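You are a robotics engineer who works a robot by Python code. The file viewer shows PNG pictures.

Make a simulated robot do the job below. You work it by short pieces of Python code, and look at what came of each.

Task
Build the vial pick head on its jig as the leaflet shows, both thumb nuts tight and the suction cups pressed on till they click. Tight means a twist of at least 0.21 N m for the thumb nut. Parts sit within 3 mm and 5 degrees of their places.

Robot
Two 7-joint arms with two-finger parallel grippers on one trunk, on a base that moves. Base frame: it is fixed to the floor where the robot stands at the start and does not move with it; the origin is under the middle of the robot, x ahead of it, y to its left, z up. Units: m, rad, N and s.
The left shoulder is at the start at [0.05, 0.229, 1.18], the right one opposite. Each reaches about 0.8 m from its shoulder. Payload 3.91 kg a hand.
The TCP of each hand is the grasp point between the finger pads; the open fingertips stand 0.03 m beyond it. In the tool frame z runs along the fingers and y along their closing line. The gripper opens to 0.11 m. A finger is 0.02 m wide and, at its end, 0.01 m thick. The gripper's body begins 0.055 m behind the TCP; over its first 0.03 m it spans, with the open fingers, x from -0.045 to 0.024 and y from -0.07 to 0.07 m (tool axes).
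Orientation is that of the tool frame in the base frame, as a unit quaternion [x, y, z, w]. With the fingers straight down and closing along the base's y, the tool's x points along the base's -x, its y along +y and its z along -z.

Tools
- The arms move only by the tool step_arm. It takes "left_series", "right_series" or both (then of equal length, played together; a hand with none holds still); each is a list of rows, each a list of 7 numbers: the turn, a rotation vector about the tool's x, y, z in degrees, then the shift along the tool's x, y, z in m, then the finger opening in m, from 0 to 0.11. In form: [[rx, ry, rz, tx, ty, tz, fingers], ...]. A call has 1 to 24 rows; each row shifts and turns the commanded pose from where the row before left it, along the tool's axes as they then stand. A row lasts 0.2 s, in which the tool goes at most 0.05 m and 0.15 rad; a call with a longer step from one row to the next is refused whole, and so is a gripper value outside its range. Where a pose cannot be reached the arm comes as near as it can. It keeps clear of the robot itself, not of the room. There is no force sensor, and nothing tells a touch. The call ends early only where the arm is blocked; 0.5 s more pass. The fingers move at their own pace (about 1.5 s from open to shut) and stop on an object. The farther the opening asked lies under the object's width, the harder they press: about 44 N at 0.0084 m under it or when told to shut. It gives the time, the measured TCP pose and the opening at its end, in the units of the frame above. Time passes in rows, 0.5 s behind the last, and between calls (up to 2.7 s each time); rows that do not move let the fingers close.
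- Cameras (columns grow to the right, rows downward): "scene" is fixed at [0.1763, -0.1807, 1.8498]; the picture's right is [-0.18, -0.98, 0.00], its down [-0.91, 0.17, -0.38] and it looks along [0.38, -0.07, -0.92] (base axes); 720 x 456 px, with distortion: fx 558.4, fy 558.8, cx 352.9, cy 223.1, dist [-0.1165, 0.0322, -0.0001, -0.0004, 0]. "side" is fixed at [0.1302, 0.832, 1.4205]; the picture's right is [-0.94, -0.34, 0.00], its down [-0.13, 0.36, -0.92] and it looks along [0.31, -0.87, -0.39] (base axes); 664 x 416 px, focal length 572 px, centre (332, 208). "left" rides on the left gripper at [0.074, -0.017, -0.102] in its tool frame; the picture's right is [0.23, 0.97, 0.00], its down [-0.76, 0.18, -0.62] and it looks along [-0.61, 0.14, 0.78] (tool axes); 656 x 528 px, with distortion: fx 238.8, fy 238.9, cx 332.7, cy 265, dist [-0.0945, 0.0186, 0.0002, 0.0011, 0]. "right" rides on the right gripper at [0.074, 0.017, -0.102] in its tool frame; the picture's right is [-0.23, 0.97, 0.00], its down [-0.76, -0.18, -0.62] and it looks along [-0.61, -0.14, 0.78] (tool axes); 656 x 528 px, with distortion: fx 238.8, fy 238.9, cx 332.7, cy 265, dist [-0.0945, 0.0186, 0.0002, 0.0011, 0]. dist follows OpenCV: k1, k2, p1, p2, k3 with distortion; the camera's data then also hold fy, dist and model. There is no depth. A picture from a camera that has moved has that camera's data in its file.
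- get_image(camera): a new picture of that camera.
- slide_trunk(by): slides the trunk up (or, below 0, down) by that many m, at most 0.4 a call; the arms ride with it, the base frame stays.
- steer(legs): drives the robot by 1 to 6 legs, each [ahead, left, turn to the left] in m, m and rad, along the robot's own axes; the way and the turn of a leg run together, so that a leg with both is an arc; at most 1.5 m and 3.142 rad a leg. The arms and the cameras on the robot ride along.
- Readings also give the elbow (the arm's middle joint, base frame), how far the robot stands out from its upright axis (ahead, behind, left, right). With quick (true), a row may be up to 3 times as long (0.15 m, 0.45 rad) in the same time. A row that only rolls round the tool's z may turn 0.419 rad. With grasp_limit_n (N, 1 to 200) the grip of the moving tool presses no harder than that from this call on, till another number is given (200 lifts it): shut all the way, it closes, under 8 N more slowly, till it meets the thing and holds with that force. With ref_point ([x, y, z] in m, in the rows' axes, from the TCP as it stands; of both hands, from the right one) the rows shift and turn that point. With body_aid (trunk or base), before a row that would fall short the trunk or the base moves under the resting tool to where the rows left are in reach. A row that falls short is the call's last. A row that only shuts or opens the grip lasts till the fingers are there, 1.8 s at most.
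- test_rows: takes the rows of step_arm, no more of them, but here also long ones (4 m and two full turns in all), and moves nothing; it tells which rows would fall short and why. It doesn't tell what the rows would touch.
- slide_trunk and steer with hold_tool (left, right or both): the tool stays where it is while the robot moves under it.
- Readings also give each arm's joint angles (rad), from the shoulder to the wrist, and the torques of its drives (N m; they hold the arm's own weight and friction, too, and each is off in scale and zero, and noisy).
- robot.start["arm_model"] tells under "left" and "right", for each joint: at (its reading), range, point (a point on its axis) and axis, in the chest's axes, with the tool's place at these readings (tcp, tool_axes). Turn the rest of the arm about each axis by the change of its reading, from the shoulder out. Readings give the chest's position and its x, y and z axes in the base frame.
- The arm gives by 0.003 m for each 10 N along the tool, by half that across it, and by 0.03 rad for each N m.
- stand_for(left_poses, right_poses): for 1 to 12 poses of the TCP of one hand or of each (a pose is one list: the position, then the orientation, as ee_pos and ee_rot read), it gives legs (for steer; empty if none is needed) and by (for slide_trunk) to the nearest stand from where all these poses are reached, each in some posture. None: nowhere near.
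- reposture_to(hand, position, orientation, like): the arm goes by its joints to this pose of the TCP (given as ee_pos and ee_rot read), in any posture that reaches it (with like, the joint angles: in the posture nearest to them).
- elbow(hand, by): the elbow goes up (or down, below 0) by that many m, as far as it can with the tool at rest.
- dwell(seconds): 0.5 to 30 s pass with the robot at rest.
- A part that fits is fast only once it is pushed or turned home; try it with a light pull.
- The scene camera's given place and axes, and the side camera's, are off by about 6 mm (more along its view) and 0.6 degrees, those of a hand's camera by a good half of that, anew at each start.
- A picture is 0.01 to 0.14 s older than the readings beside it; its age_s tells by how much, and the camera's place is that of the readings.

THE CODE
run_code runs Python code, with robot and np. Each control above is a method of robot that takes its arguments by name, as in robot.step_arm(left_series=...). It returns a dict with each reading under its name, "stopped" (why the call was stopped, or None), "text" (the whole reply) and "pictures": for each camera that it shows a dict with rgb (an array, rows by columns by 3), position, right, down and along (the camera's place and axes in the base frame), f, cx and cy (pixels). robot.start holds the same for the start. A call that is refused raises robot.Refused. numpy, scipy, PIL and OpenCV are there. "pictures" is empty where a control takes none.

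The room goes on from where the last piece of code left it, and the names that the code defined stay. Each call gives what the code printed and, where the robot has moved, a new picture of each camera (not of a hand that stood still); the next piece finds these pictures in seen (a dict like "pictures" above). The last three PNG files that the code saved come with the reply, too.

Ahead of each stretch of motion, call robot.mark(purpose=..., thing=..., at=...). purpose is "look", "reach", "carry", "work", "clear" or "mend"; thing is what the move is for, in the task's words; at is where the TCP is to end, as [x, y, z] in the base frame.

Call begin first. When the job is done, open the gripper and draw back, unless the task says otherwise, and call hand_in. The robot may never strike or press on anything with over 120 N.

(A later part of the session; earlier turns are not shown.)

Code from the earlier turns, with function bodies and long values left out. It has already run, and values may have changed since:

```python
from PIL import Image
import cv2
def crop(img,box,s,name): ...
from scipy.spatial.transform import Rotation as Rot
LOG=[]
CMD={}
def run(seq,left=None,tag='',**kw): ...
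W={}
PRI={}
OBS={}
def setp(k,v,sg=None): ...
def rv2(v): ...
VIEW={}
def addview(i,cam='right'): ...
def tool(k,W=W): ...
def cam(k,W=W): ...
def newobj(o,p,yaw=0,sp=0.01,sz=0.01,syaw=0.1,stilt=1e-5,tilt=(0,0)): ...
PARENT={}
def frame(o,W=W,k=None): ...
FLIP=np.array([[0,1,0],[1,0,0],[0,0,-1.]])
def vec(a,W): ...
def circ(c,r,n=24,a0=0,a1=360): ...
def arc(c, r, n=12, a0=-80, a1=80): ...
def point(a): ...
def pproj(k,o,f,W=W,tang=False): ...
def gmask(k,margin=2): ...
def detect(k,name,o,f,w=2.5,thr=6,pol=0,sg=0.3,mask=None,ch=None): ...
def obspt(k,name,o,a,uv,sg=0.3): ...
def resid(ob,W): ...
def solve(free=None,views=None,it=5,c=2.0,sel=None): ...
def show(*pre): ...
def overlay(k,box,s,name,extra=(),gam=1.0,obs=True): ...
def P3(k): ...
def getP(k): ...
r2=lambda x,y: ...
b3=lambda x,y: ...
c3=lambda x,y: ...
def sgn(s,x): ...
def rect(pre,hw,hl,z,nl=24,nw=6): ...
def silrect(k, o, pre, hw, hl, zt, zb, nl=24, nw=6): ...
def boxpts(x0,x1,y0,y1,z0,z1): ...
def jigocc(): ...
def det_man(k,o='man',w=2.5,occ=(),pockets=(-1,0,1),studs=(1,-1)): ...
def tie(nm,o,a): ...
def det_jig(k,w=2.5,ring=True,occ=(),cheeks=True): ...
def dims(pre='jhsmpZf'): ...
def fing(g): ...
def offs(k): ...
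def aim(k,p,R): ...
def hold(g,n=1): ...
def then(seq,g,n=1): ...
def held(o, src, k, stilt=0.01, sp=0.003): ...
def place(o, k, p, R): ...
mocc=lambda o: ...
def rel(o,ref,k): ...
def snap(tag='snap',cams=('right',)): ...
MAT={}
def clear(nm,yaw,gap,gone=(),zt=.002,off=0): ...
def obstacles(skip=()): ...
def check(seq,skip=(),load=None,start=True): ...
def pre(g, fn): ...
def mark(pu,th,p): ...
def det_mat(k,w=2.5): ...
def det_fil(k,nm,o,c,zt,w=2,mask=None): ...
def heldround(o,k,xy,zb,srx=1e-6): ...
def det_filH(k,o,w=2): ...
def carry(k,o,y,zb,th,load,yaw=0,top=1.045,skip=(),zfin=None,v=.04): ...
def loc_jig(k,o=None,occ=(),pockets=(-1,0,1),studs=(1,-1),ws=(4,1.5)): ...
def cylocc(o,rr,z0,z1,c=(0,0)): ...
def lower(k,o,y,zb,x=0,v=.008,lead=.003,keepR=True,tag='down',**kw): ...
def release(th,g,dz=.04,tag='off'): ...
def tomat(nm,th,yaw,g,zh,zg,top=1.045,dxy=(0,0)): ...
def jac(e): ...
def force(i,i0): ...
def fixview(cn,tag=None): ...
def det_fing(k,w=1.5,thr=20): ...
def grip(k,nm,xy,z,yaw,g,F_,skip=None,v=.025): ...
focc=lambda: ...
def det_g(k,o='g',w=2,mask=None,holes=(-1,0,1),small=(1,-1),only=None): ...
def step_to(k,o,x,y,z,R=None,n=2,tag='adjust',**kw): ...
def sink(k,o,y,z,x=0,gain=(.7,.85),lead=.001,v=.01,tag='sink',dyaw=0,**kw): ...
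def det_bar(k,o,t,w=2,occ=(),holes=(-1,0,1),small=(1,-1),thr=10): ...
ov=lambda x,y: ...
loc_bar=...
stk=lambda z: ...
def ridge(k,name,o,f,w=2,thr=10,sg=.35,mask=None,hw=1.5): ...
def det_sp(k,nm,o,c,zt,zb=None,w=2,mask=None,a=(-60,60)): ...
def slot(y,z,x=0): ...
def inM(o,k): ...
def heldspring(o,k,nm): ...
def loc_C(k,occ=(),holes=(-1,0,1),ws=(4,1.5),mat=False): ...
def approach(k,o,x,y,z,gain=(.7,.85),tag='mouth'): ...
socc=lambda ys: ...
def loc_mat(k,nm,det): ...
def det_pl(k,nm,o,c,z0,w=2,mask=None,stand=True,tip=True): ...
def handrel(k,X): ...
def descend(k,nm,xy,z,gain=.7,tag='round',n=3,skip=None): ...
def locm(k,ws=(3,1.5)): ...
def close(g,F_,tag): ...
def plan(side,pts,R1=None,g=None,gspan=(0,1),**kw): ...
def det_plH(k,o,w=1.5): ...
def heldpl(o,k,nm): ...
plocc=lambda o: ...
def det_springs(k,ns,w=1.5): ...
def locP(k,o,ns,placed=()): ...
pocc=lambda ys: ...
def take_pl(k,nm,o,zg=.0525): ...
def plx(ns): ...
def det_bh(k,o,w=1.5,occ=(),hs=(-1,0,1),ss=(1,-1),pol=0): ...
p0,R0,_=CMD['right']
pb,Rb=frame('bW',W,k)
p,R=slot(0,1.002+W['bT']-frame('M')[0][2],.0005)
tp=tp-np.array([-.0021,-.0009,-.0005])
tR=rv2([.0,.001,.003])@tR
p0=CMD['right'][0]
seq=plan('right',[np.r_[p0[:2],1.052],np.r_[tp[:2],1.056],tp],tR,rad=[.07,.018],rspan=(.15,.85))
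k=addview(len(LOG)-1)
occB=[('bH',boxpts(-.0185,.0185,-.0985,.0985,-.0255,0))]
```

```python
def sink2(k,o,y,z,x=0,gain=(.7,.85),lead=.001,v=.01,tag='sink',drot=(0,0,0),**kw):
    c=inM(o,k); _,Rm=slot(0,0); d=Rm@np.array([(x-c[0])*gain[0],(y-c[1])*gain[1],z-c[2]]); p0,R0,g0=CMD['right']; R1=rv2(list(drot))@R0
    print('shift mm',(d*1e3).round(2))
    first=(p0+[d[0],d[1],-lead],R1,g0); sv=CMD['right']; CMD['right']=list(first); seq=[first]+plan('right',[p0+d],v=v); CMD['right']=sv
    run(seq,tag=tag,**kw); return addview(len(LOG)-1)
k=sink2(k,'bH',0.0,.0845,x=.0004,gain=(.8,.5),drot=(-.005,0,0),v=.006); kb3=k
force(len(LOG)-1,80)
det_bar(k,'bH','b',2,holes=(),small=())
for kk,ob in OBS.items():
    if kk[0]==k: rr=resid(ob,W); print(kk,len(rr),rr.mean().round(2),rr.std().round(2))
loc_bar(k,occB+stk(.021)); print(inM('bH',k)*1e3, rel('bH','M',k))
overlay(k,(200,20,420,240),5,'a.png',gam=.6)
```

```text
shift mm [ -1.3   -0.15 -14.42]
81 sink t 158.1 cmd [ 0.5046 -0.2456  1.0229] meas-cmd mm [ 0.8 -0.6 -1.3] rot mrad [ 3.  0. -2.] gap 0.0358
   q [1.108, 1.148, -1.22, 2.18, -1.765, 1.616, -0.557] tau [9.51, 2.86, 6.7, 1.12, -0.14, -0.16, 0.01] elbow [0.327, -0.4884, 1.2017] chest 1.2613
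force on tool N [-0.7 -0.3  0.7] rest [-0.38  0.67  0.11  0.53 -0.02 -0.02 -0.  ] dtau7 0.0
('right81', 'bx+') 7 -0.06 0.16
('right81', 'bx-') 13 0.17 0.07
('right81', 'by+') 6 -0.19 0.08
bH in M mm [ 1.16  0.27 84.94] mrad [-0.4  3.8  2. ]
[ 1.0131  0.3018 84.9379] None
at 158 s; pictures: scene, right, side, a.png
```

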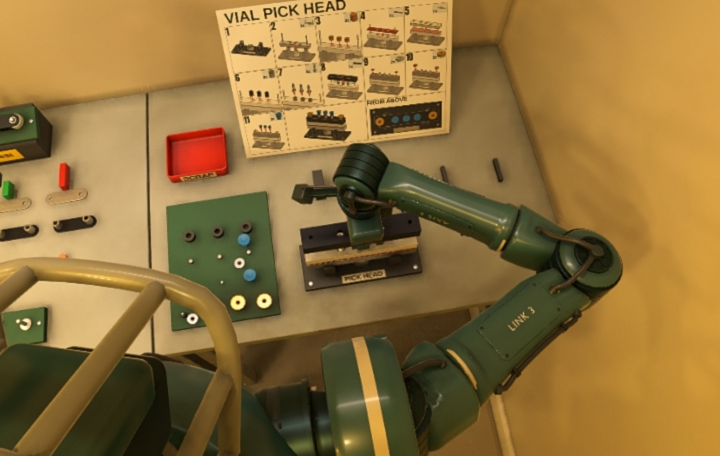

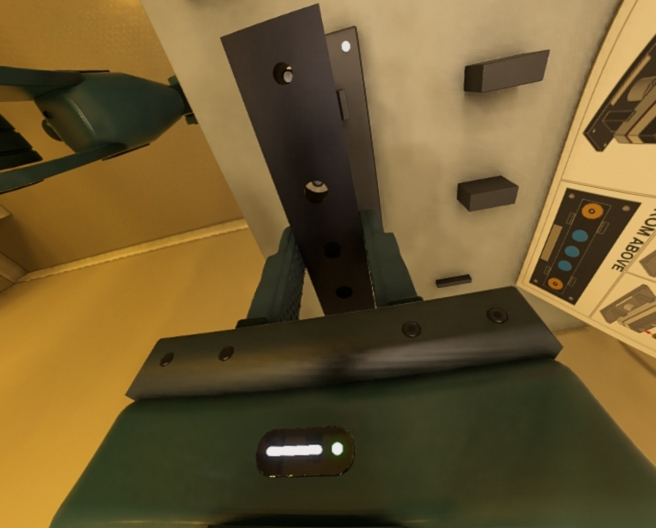

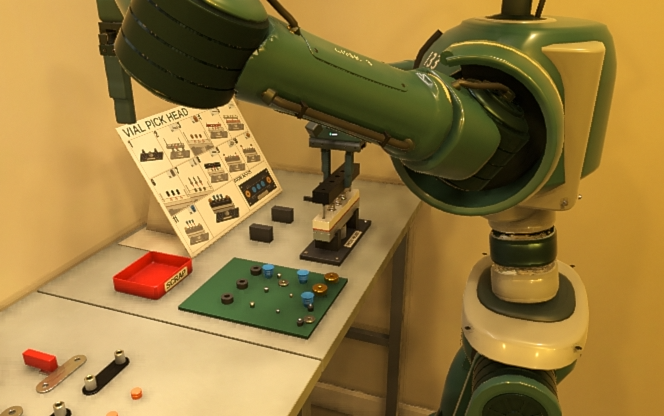

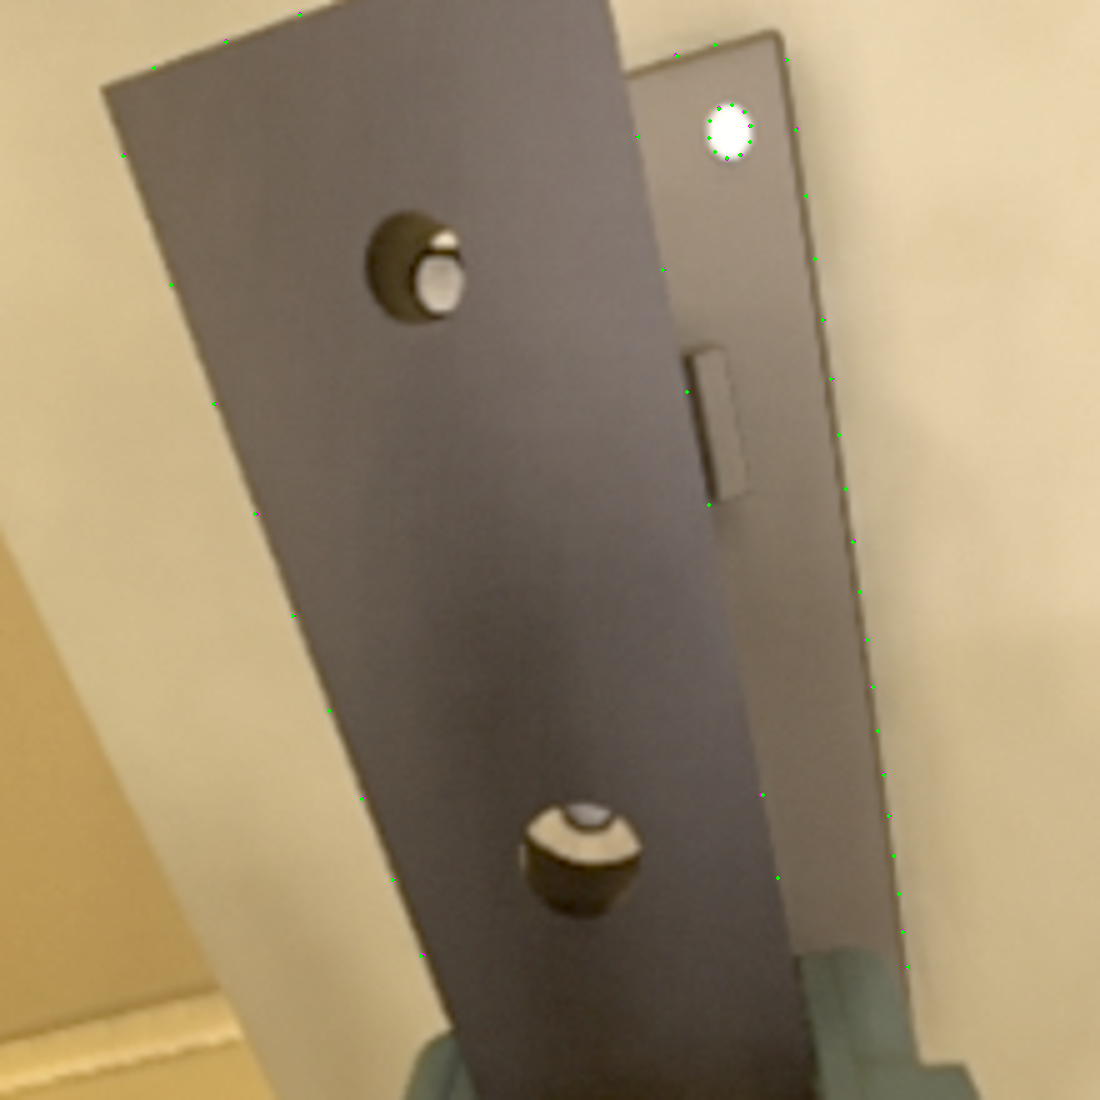

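```python
k=sink2(k,'bH',0.0,.0635,x=.0005,gain=(.6,0),v=.008); kb4=k
force(len(LOG)-1,80)
det_bar(k,'bH','b',2,holes=(),small=())
for kk,ob in OBS.items():
    if kk[0]==k: rr=resid(ob,W); print(kk,len(rr),rr.mean().round(2),rr.std().round(2))
loc_bar(k,occB+stk(.021)); print(inM('bH',k)*1e3, rel('bH','M',k))
overlay(k,(220,40,420,320),4.5,'a.png',gam=.6,extra=plx(('PR','PM','PL')))
```

```text
shift mm [ -0.31   0.01 -21.44]
82 sink t 159.3 cmd [ 0.5043 -0.2456  1.0015] meas-cmd mm [-1.8 -2.5 -1.5] rot mrad [ 3.  0. -2.] gap 0.0358
   q [1.063, 1.15, -1.246, 2.169, -1.817, 1.569, -0.564] tau [9.4, 3.7, 6.74, 1.94, 0.0, -0.06, -0.04] elbow [0.3226, -0.4848, 1.1971] chest 1.2613
force on tool N [ 0.3 -0.2 -0.6] rest [-0.61  1.42  0.06  1.05 -0.05 -0.05 -0.05] dtau7 -0.05
('right82', 'bx+') 9 -0.31 0.11
('right82', 'bx-') 13 0.17 0.08
('right82', 'by+') 6 -0.17 0.09
bH in M mm [-0.02 -0.96 62.94] mrad [0.1 3.2 1. ]
[-0.1335 -0.937  62.937 ] None
at 159 s; pictures: scene, right, side, a.png
```

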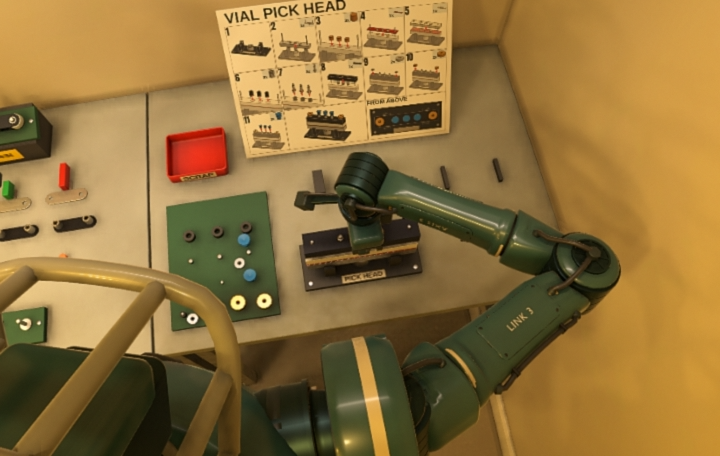

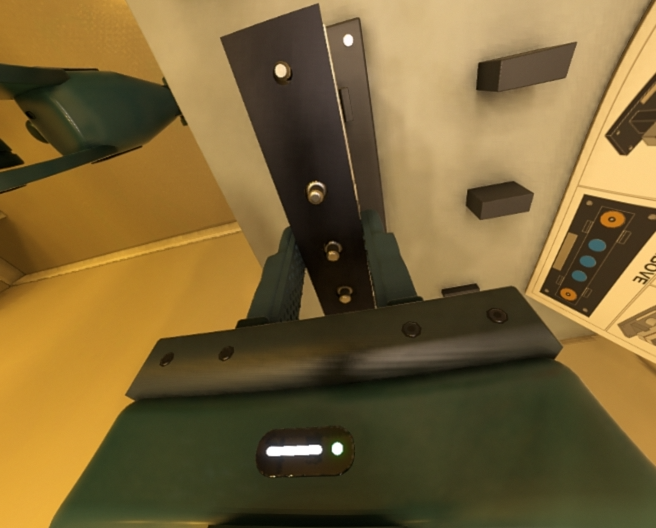

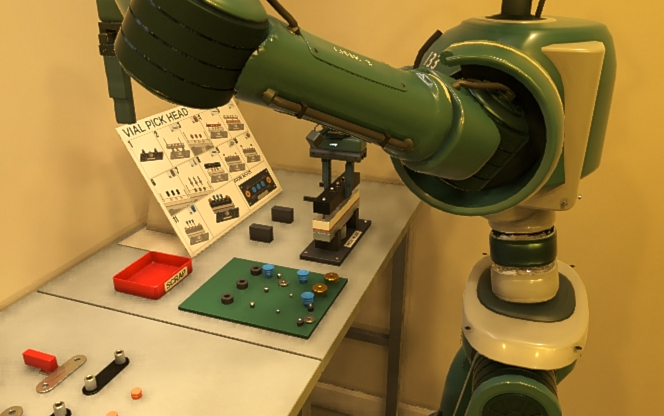

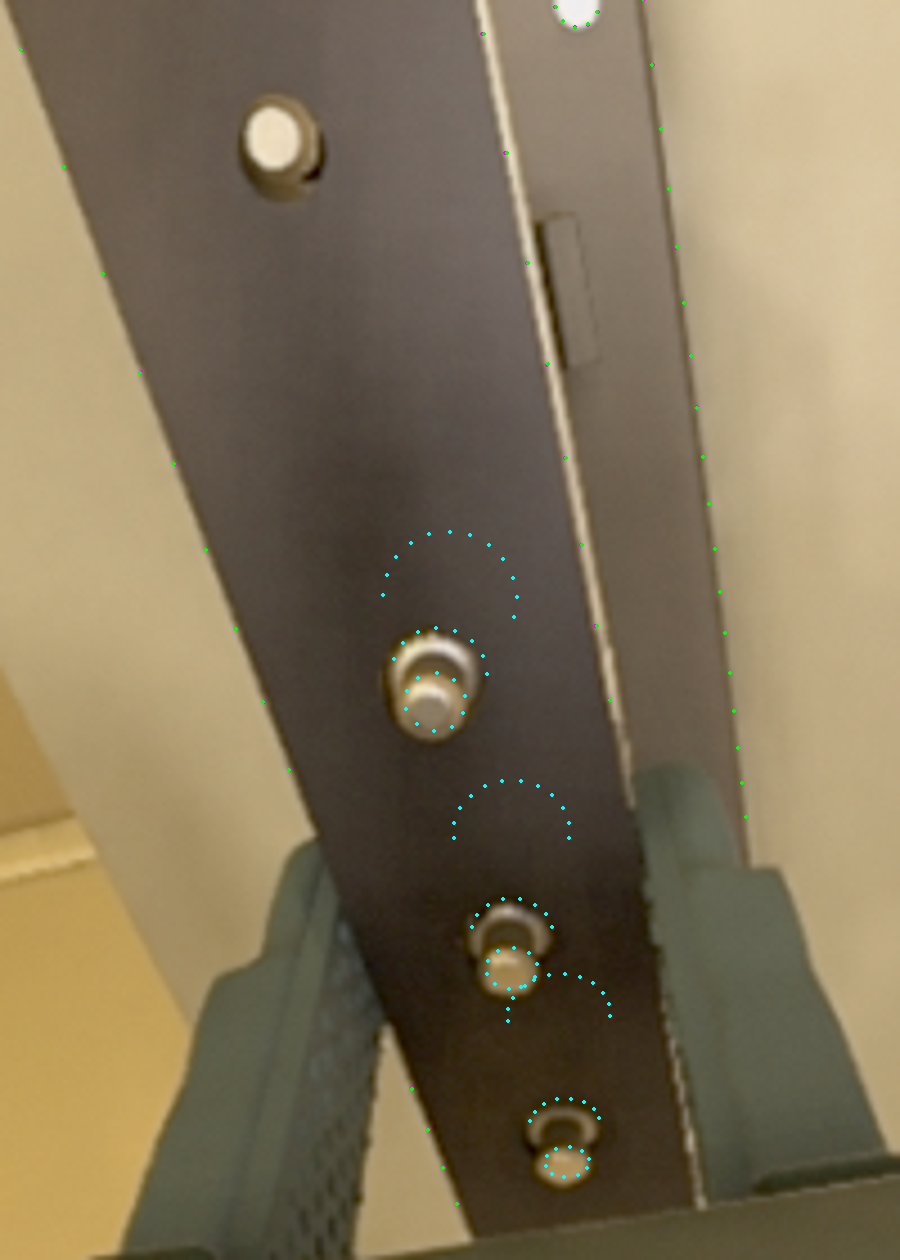

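```python
k=sink2(k,'bH',0.0,.0440,x=.0004,gain=(.6,.7),v=.007); kb5=k
force(len(LOG)-1,82)
det_bar(k,'bH','b',2,holes=(),small=())
for kk,ob in OBS.items():
    if kk[0]==k: rr=resid(ob,W); print(kk,len(rr),rr.mean().round(2),rr.std().round(2))
loc_bar(k,occB+stk(.021)); print(inM('bH',k)*1e3, rel('bH','M',k))
overlay(k,(220,40,420,320),4.5,'a.png',gam=.6,extra=plx(('PR','PM','PL')))
crop(seen['side']['rgb'] if False else robot.get_image(camera='side')['pictures']['side']['rgb'],(290,160,390,270),9,'b.png')
```

```text
shift mm [  0.33   0.65 -18.94]
83 sink t 160.6 cmd [ 0.5046 -0.245   0.9826] meas-cmd mm [ 0.4 -2.3  2.1] rot mrad [ 5. -4. -2.] gap 0.0358
   q [1.066, 1.143, -1.299, 2.152, -1.845, 1.525, -0.564] tau [6.56, 2.89, 4.4, 1.49, 0.07, -0.13, 0.04] elbow [0.3244, -0.485, 1.1962] chest 1.2605
force on tool N [ 0.1 -0.6  8.8] rest [-0.08 -0.41  0.04  0.08 -0.02  0.02  0.08] dtau7 0.08
('right83', 'bx+') 7 -0.18 0.34
('right83', 'bx-') 13 0.09 0.11
('right83', 'by+') 6 -0.29 0.06
bH in M mm [ 1.01 -0.31 46.9 ] mrad [0.8 0.8 1.4]
[ 0.9276 -0.2882 46.8995] None
at 161 s; pictures: scene, right, side, a.png, b.png
```

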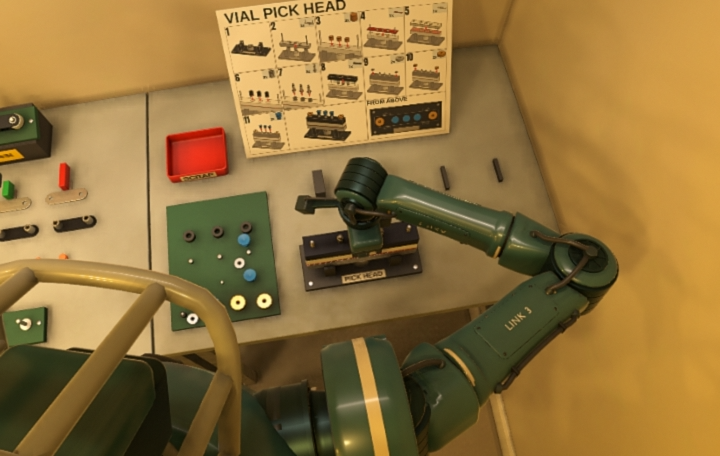

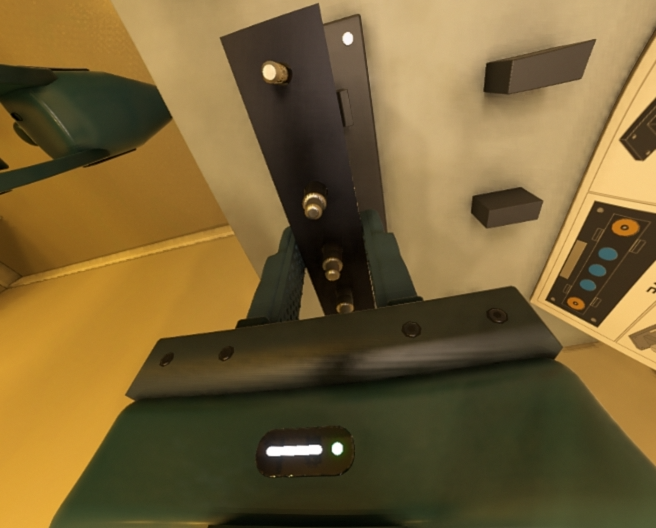

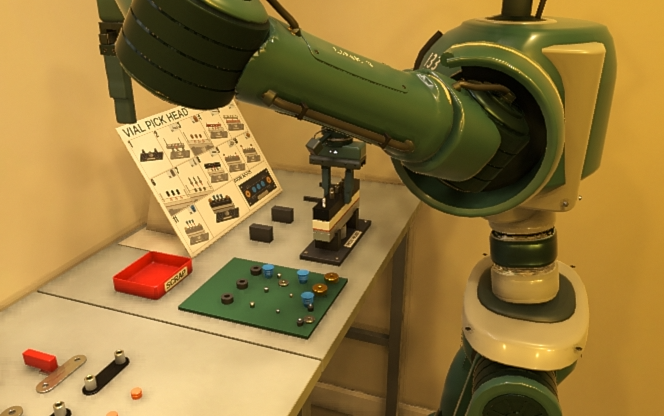

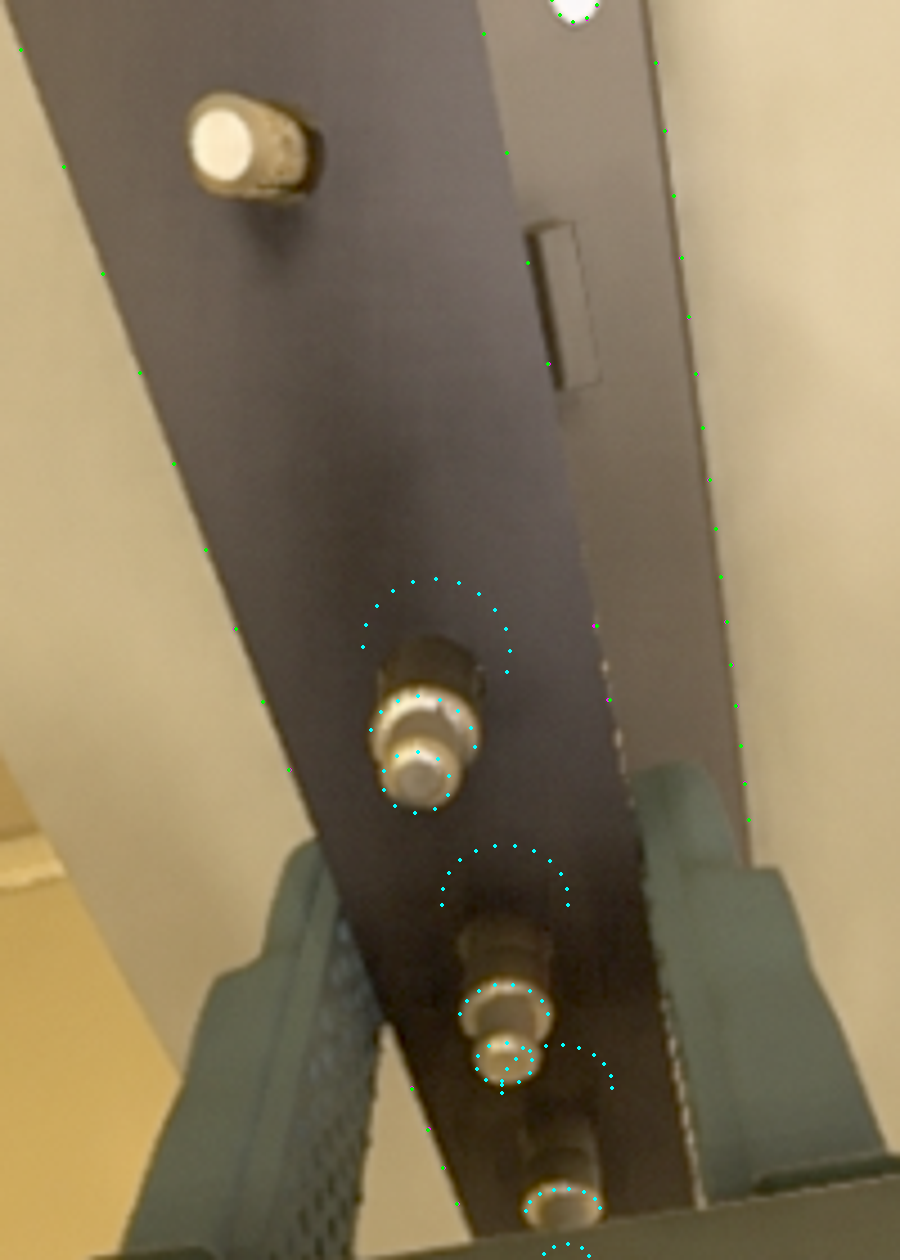

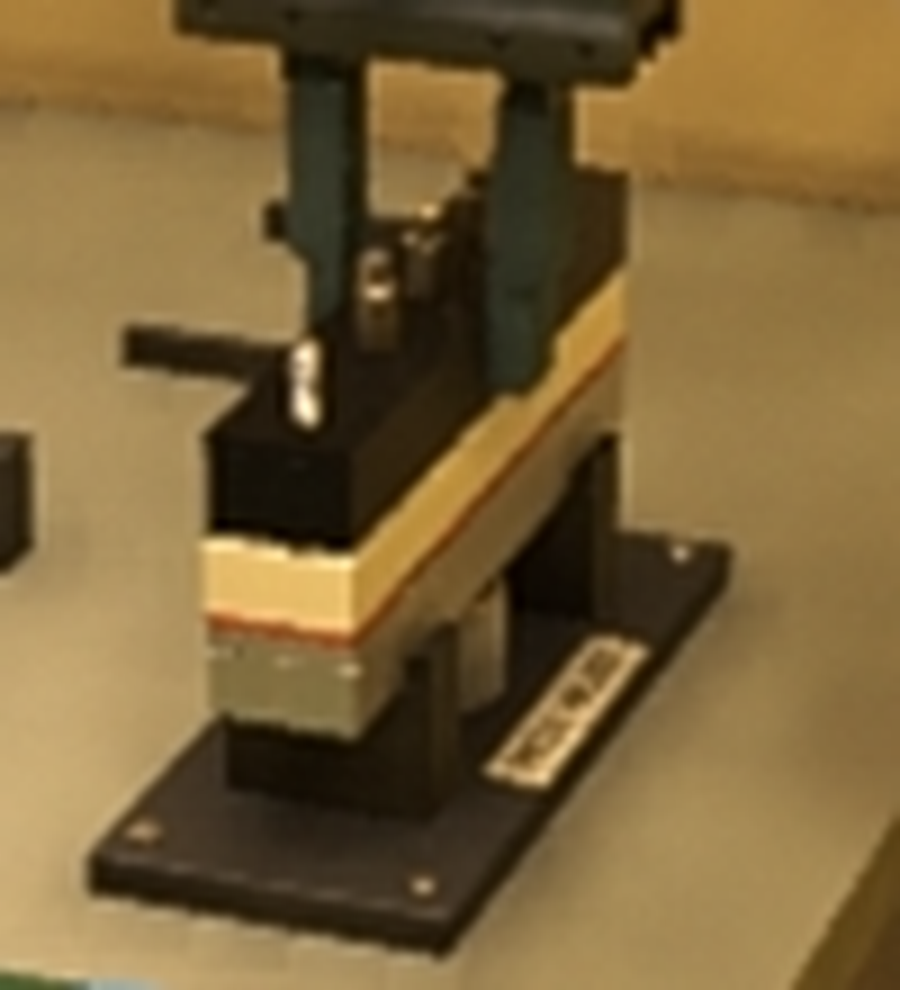

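```python
k=release('black bar',.046,dz=.055); kb6=k
PARENT['B']='M'
print(PARENT['C'],{n_:W[n_] for n_ in W if n_.startswith('C_')})
newobj('B',(.0008,-.0002,.0467),.001,.002,.001,.01,.004)
for w_ in (3,1.5):
    det_jig(k,w_,ring=False,occ=stk(.047)); det_bar(k,'B','b',w_,holes=(),small=())
    detect(k,'stop','M',circ((0,'sY','sH'),'sTr',16),min(w_,2.5),thr=20,sg=.5)
    solve([k+'_','B_'],[k])
print({n_:round(W[n_]*1e3,2) for n_ in W if n_.startswith('B_')})
for kk,ob in OBS.items():
    if kk[0]==k: rr=resid(ob,W); print(kk,len(rr),rr.mean().round(2),rr.std().round(2))
overlay(k,(220,20,420,320),4.2,'a.png',gam=.6,extra=plx(('PR','PM','PL')))
```

```text
84 off black bar t 161.9 cmd [ 0.5046 -0.245   1.0376] meas-cmd mm [-0.2 -0.9  0.2] rot mrad [ 5. -4. -5.] gap 0.0461
   q [1.159, 1.159, -1.22, 2.192, -1.721, 1.642, -0.55] tau [8.48, 2.05, 5.57, 0.56, 0.01, -0.02, -0.06] elbow [0.3267, -0.4868, 1.2103] chest 1.2603
M {'C_x': np.float64(0.0009336132208427936), 'C_y': np.float64(-6.223312828999892e-05), 'C_z': np.float64(0.02111495794589368), 'C_yaw': np.float64(0.004197479635970731), 'C_rx': 0.0, 'C_ry': 0.0}
{'B_x': np.float64(0.87), 'B_y': np.float64(-0.1), 'B_z': np.float64(47.17), 'B_yaw': np.float64(-0.07), 'B_rx': np.float64(0.45), 'B_ry': np.float64(-0.81)}
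('right84', 'jx+') 18 -0.01 0.11
('right84', 'jx-') 15 0.21 0.63
('right84', 'jy+') 3 -0.05 0.05
('right84', 'jy-') 1 -0.08 0.0
('right84', 'js11') 10 -0.05 0.15
('right84', 'bx+') 19 -0.05 0.27
('right84', 'bx-') 24 0.05 0.16
('right84', 'by+') 6 -0.02 0.07
('right84', 'by-') 6 0.1 0.21
('right84', 'stop') 16 0.09 0.15
at 162 s; pictures: scene, right, side, a.png
```

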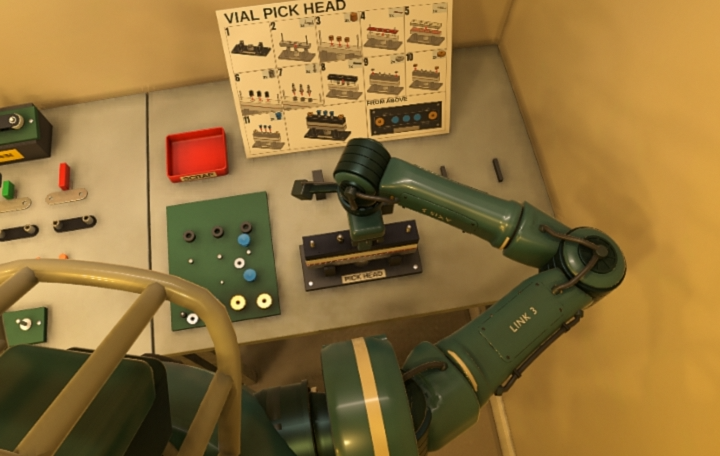

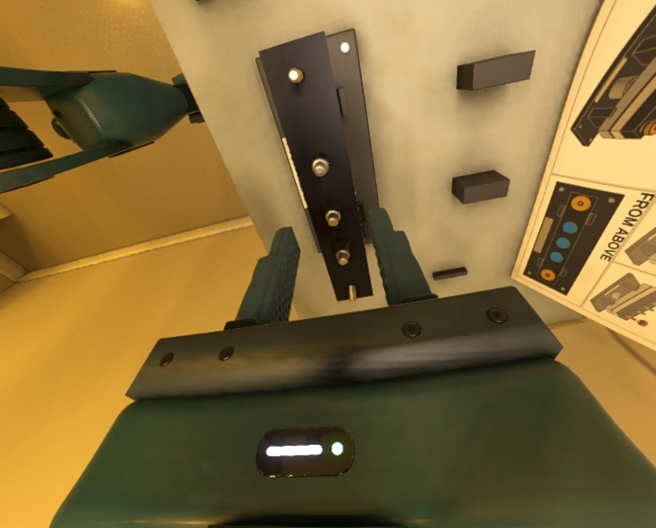

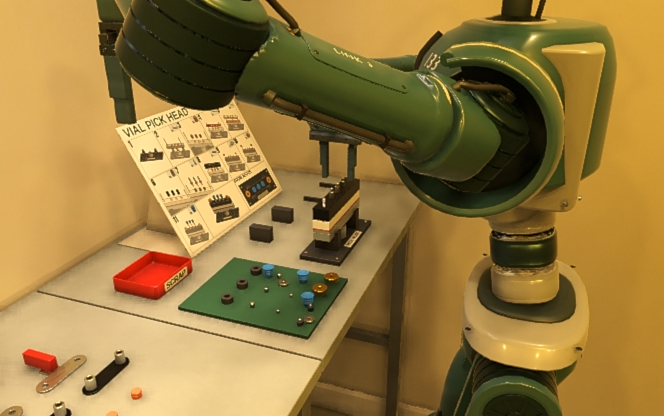

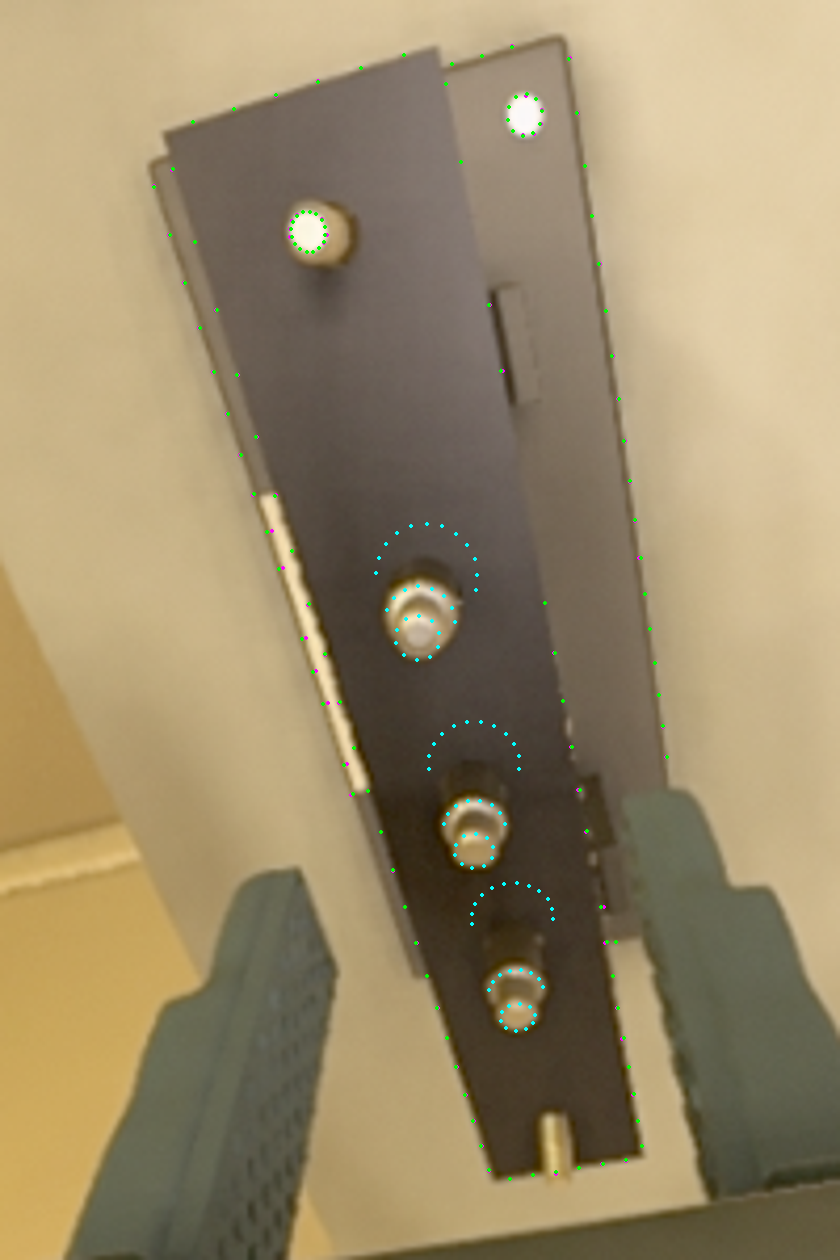

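```python
REF='M'
print({n_:(m['p'].round(4),m['r'],m['h']) for n_,m in MAT.items()})
def p3(k,X):
    PARENT.setdefault('O0',None)
    return pproj(k,'mat',point(tuple(frame('mat')[1].T@(np.array(X)-frame('mat')[0]))))[0]
def sheet(nm,ks,z,hw=.022,S=330,gam=.7,name='a.png',cols=4):
    T=[]
    for k_ in ks:
        X=np.r_[MAT[nm]['p'],z]; u=p3(k_,X); c=cam(k_); d=np.linalg.norm(X-c['p']); h=max(12,238*hw/d*1.15)
        if not(0<u[0]<656 and 0<u[1]<400): continue
        im=Image.fromarray(VIEW[k_]['img'] if 'img' in VIEW[k_] else VIEW[k_]['rgb']).resize((S,S),Image.BICUBIC,box=(max(0,u[0]-h),max(0,u[1]-h),min(656,max(0,u[0]-h)+2*h),max(0,u[1]-h)+2*h))
        a=(255*(np.array(im)/255.)**gam).astype(np.uint8).copy(); el=np.degrees(np.arcsin((c['p'][2]-z)/d))
        cv2.putText(a,f'{k_} d{d*1e3:.0f} el{el:.0f}',(3,14),0,.5,(255,255,255),1); T.append((d,a))
    T=[a for d,a in sorted(T,key=lambda t:t[0])][:12]
    while len(T)%cols: T.append(np.zeros((S,S,3),np.uint8))
    Image.fromarray(np.vstack([np.hstack(T[i:i+cols]) for i in range(0,len(T),cols)])).save(name)
import cv2
print(VIEW['right20'].keys())
KS=[k_ for k_ in VIEW if k_.startswith('right') and tool(k_)[0][1]>-.1]; print(KS)
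sheet('w1',KS,.869,name='a.png'); sheet('w2',KS,.869,name='b.png')
```

```text
{'fil1': (array([0.6411, 0.0744]), 0.009, 0.0175), 'fil2': (array([0.6442, 0.022 ]), 0.009, 0.0175), 'fil3': (array([0.5255, 0.0586]), 0.009, 0.0175), 'pl1': (array([0.6041, 0.0666]), 0.0105, 0.0485), 'pl2': (array([0.6029, 0.0115]), 0.0105, 0.0485), 'pl3': (array([ 0.6019, -0.044 ]), 0.0105, 0.0485), 'sp1': (array([0.5683, 0.0539]), 0.009, 0.0275), 'sp2': (array([0.5528, 0.0126]), 0.009, 0.0275), 'sp3': (array([0.4906, 0.0736]), 0.009, 0.0275), 'cup1': (array([ 0.5721, -0.0385]), 0.012, 0.025500000000000002), 'cup2': (array([ 0.5015, -0.0419]), 0.012, 0.025500000000000002), 'cup3': (array([0.4632, 0.0304]), 0.012, 0.025500000000000002), 'w1': (array([ 0.5343, -0.0229]), 0.0105, 0.0075), 'w2': (array([0.4437, 0.0732]), 0.0105, 0.0075), 'nut1': (array([ 0.4569, -0.0134]), 0.0145, 0.0165), 'nut2': (array([ 0.4513, -0.0609]), 0.0145, 0.0165), 'ballA': (array([0.5535, 0.0663]), 0.0045, 0.010499999999999999), 'ballB': (array([ 0.5524, -0.0434]), 0.0045, 0.010499999999999999), 'ballC': (array([0.5028, 0.0123]), 0.0045, 0.010499999999999999), 'ballD': (array([0.5052, 0.0683]), 0.0045, 0.010499999999999999), 'pinA': (array([0.4542, 0.088 ]), 0.0055, 0.014499999999999999), 'pinB': (array([0.4528, 0.0412]), 0.0055, 0.014499999999999999)}
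dict_keys(['c', 'p', 'R', 'kind', 'f', 'sp', 'occ'])
['right10', 'right11', 'right15', 'right16', 'right20', 'right21', 'right39', 'right40', 'right46', 'right47', 'right51', 'right52', 'right57', 'right58', 'right59', 'right64', 'right65', 'right66', 'right71', 'right72', 'right73']
Traceback (most recent call last):
  File "code89", line 20, in <module>
    sheet('w1',KS,.869,name='a.png'); sheet('w2',KS,.869,name='b.png')
    ~~~~~^^^^^^^^^^^^^^^^^^^^^^^^^^^
  File "code89", line 11, in sheet
    im=Image.fromarray(VIEW[k_]['img'] if 'img' in VIEW[k_] else VIEW[k_]['rgb']).resize((S,S),Image.BICUBIC,box=(max(0,u[0]-h),max(0,u[1]-h),min(656,max(0,u[0]-h)+2*h),max(0,u[1]-h)+2*h))
                                                                 ~~~~~~~~^^^^^^^
KeyError: 'rgb'
at 162 s; pictures: none, as the robot has not moved
```

```python
print(VIEW['right20']['c'].keys())
def vimg(k_): return VIEW[k_]['c']['rgb']
def sheet(nm,ks,z,hw=.022,S=330,gam=.7,name='a.png',cols=4,N=12):
    T=[]
    for k_ in ks:
        X=np.r_[MAT[nm]['p'],z]; u=p3(k_,X); c=cam(k_); d=np.linalg.norm(X-c['p']); h=max(12,238*hw/d*1.15)
        if not(h<u[0]<656-h and h<u[1]<340): continue
        im=Image.fromarray(vimg(k_)).resize((S,S),Image.BICUBIC,box=(u[0]-h,u[1]-h,u[0]+h,u[1]+h))
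        a=(255*(np.array(im)/255.)**gam).astype(np.uint8).copy(); el=np.degrees(np.arcsin((c['p'][2]-z)/d))
        cv2.putText(a,f'{k_} d{d*1e3:.0f} el{el:.0f}',(3,14),0,.5,(255,255,255),1); T.append((d,a))
    T=[a for d,a in sorted(T,key=lambda t:t[0])][:N]
    while len(T)%cols: T.append(np.zeros((S,S,3),np.uint8))
    Image.fromarray(np.vstack([np.hstack(T[i:i+cols]) for i in range(0,len(T),cols)])).save(name)
sheet('w1',KS,.869,name='a.png',N=16); sheet('w2',KS,.869,name='b.png')
```

```text
dict_keys(['p', 'R', 'f', 'fy', 'cx', 'cy', 'dist', 'rgb'])
at 162 s; pictures: a.png, b.png
```

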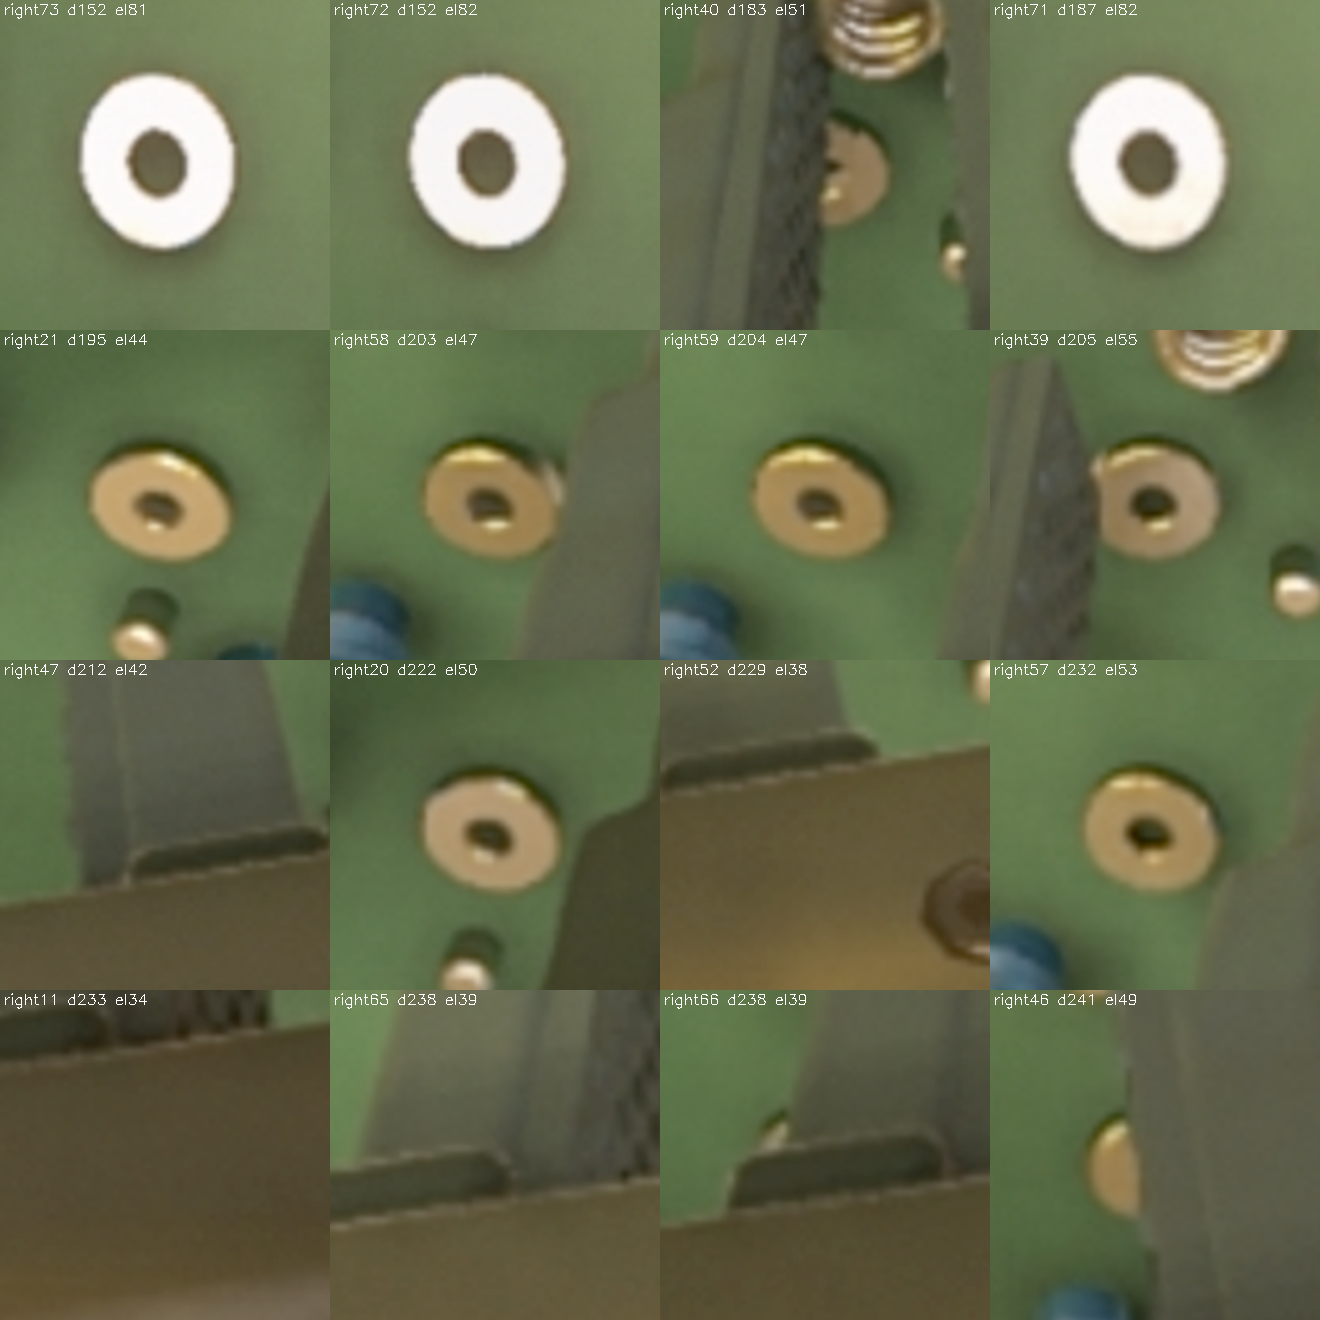

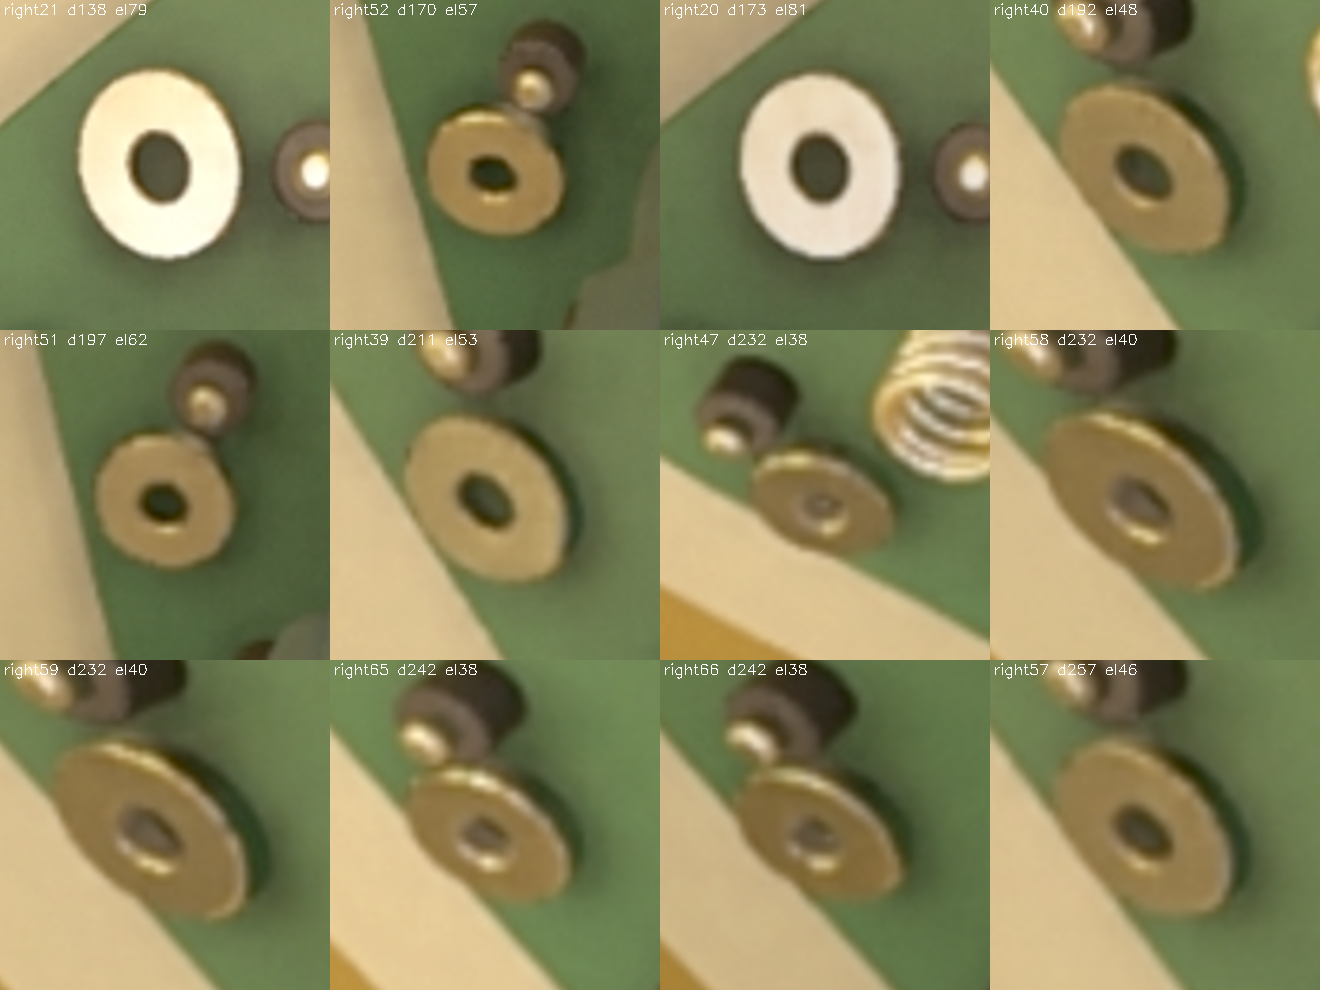

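```python
PARENT.pop('O0',None); print(PARENT)
newobj('O',(0,0,0),0,1e-7,1e-7,1e-7,1e-7)
setp('wR',.0107,.002); setp('wr',.0037,.001); setp('wT',.005,.003)
for nm in ('w1','w2'): setp(nm+'_x',MAT[nm]['p'][0],.003); setp(nm+'_y',MAT[nm]['p'][1],.003)
print(circ((0,0,0),.01,4), arc((0,0,0),.01,4))
def det_w(k,nm,w=1.5,o='O',c=None,bottom=False,far=False):
    c=c or (nm+'_x',nm+'_y','mat_z+wT'); m=gmask(k,1)
    n=detect(k,nm+'o',o,circ(c,'wR',28),w,mask=m,thr=12,pol=1)
    n+=detect(k,nm+'i',o,circ(c,'wr',14),w,mask=m,thr=12,pol=-1)
    return n
VW={'w1':['right71','right72','right73','right21','right59','right20','right57'],'w2':['right20','right21','right51','right52','right39','right40']}
for w_ in (2.5,1.2):
    for nm,ks in VW.items(): print(nm,[det_w(k_,nm,w_) for k_ in ks])
    solve(['w1_','w2_','wR','wr','wT'],sel=lambda kk:kk[1][:2] in('w1','w2'))
    print({n_:round(W[n_]*1e3,2) for n_ in ('w1_x','w1_y','w2_x','w2_y','wR','wr','wT','mat_z')})
def sheet2(nm,ks,z,extra=(),hw=.02,S=400,gam=.7,name='a.png',cols=4,pre=None,X=None):
    T=[]
    for k_ in ks:
        X_=np.r_[MAT[nm]['p'],z] if X is None else np.array(X); u=p3(k_,X_); c=cam(k_); d=np.linalg.norm(X_-c['p']); h=max(12,238*hw/d*1.15)
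        x0,y0=max(0,u[0]-h),max(0,u[1]-h); s=S/(2*h)
        a=(255*(np.array(Image.fromarray(vimg(k_)).resize((S,S),Image.BICUBIC,box=(x0,y0,x0+2*h,y0+2*h)))/255.)**gam).astype(np.uint8).copy()
        def dots(U,col):
            for q in U: cv2.circle(a,(int((q[0]-x0)*s),int((q[1]-y0)*s)),1,col,-1)
        for kk,ob in OBS.items():
            if kk[0]==k_ and kk[1].startswith(pre or nm): dots(ob['uv'],(255,0,255)); dots(pproj(k_,ob['o'],ob['f'])[ob['I']],(0,255,0))
        for o,f in extra: dots(pproj(k_,o,f),(0,255,255))
        cv2.putText(a,k_,(3,14),0,.5,(255,255,255),1); T.append(a)
    while len(T)%cols: T.append(np.zeros((S,S,3),np.uint8))
    Image.fromarray(np.vstack([np.hstack(T[i:i+cols]) for i in range(0,len(T),cols)])).save(name)
for nm,f in (('w1','a.png'),('w2','b.png')): sheet2(nm,VW[nm],.87,[('O',arc((nm+'_x',nm+'_y','mat_z'),'wR',12))],name=f,S=330)
```

```text
{'manH': 'tool', 'M': 'jig', 'f2H': 'tool', 'f1H': 'tool', 'f3H': 'tool', 'gH': 'tool', 'G': 'M', 'cH': 'tool', 'C': 'M', 's2H': 'tool', 's1H': 'tool', 's3H': 'tool', 'p2H': 'tool', 'p1H': 'tool', 'p3H': 'tool', 'bH': 'tool', 'B': 'M'}
<function circ.<locals>.<lambda> at 0x7f94adf36b60> <function arc.<locals>.f at 0x7f94adf37060>
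w1 [39, 30, 31, 42, 42, 35, 36]
w2 [33, 28, 42, 41, 42, 35]
{'w1_x': np.float64(533.96), 'w1_y': np.float64(-23.1), 'w2_x': np.float64(443.89), 'w2_y': np.float64(72.95), 'wR': np.float64(9.79), 'wr': np.float64(3.61), 'wT': np.float64(5.07), 'mat_z': np.float64(866.41)}
w1 [42, 42, 42, 42, 41, 37, 36]
w2 [42, 41, 41, 41, 41, 36]
{'w1_x': np.float64(533.84), 'w1_y': np.float64(-23.18), 'w2_x': np.float64(443.91), 'w2_y': np.float64(72.88), 'wR': np.float64(9.71), 'wr': np.float64(3.66), 'wT': np.float64(5.02), 'mat_z': np.float64(866.41)}
at 162 s; pictures: a.png, b.png
```

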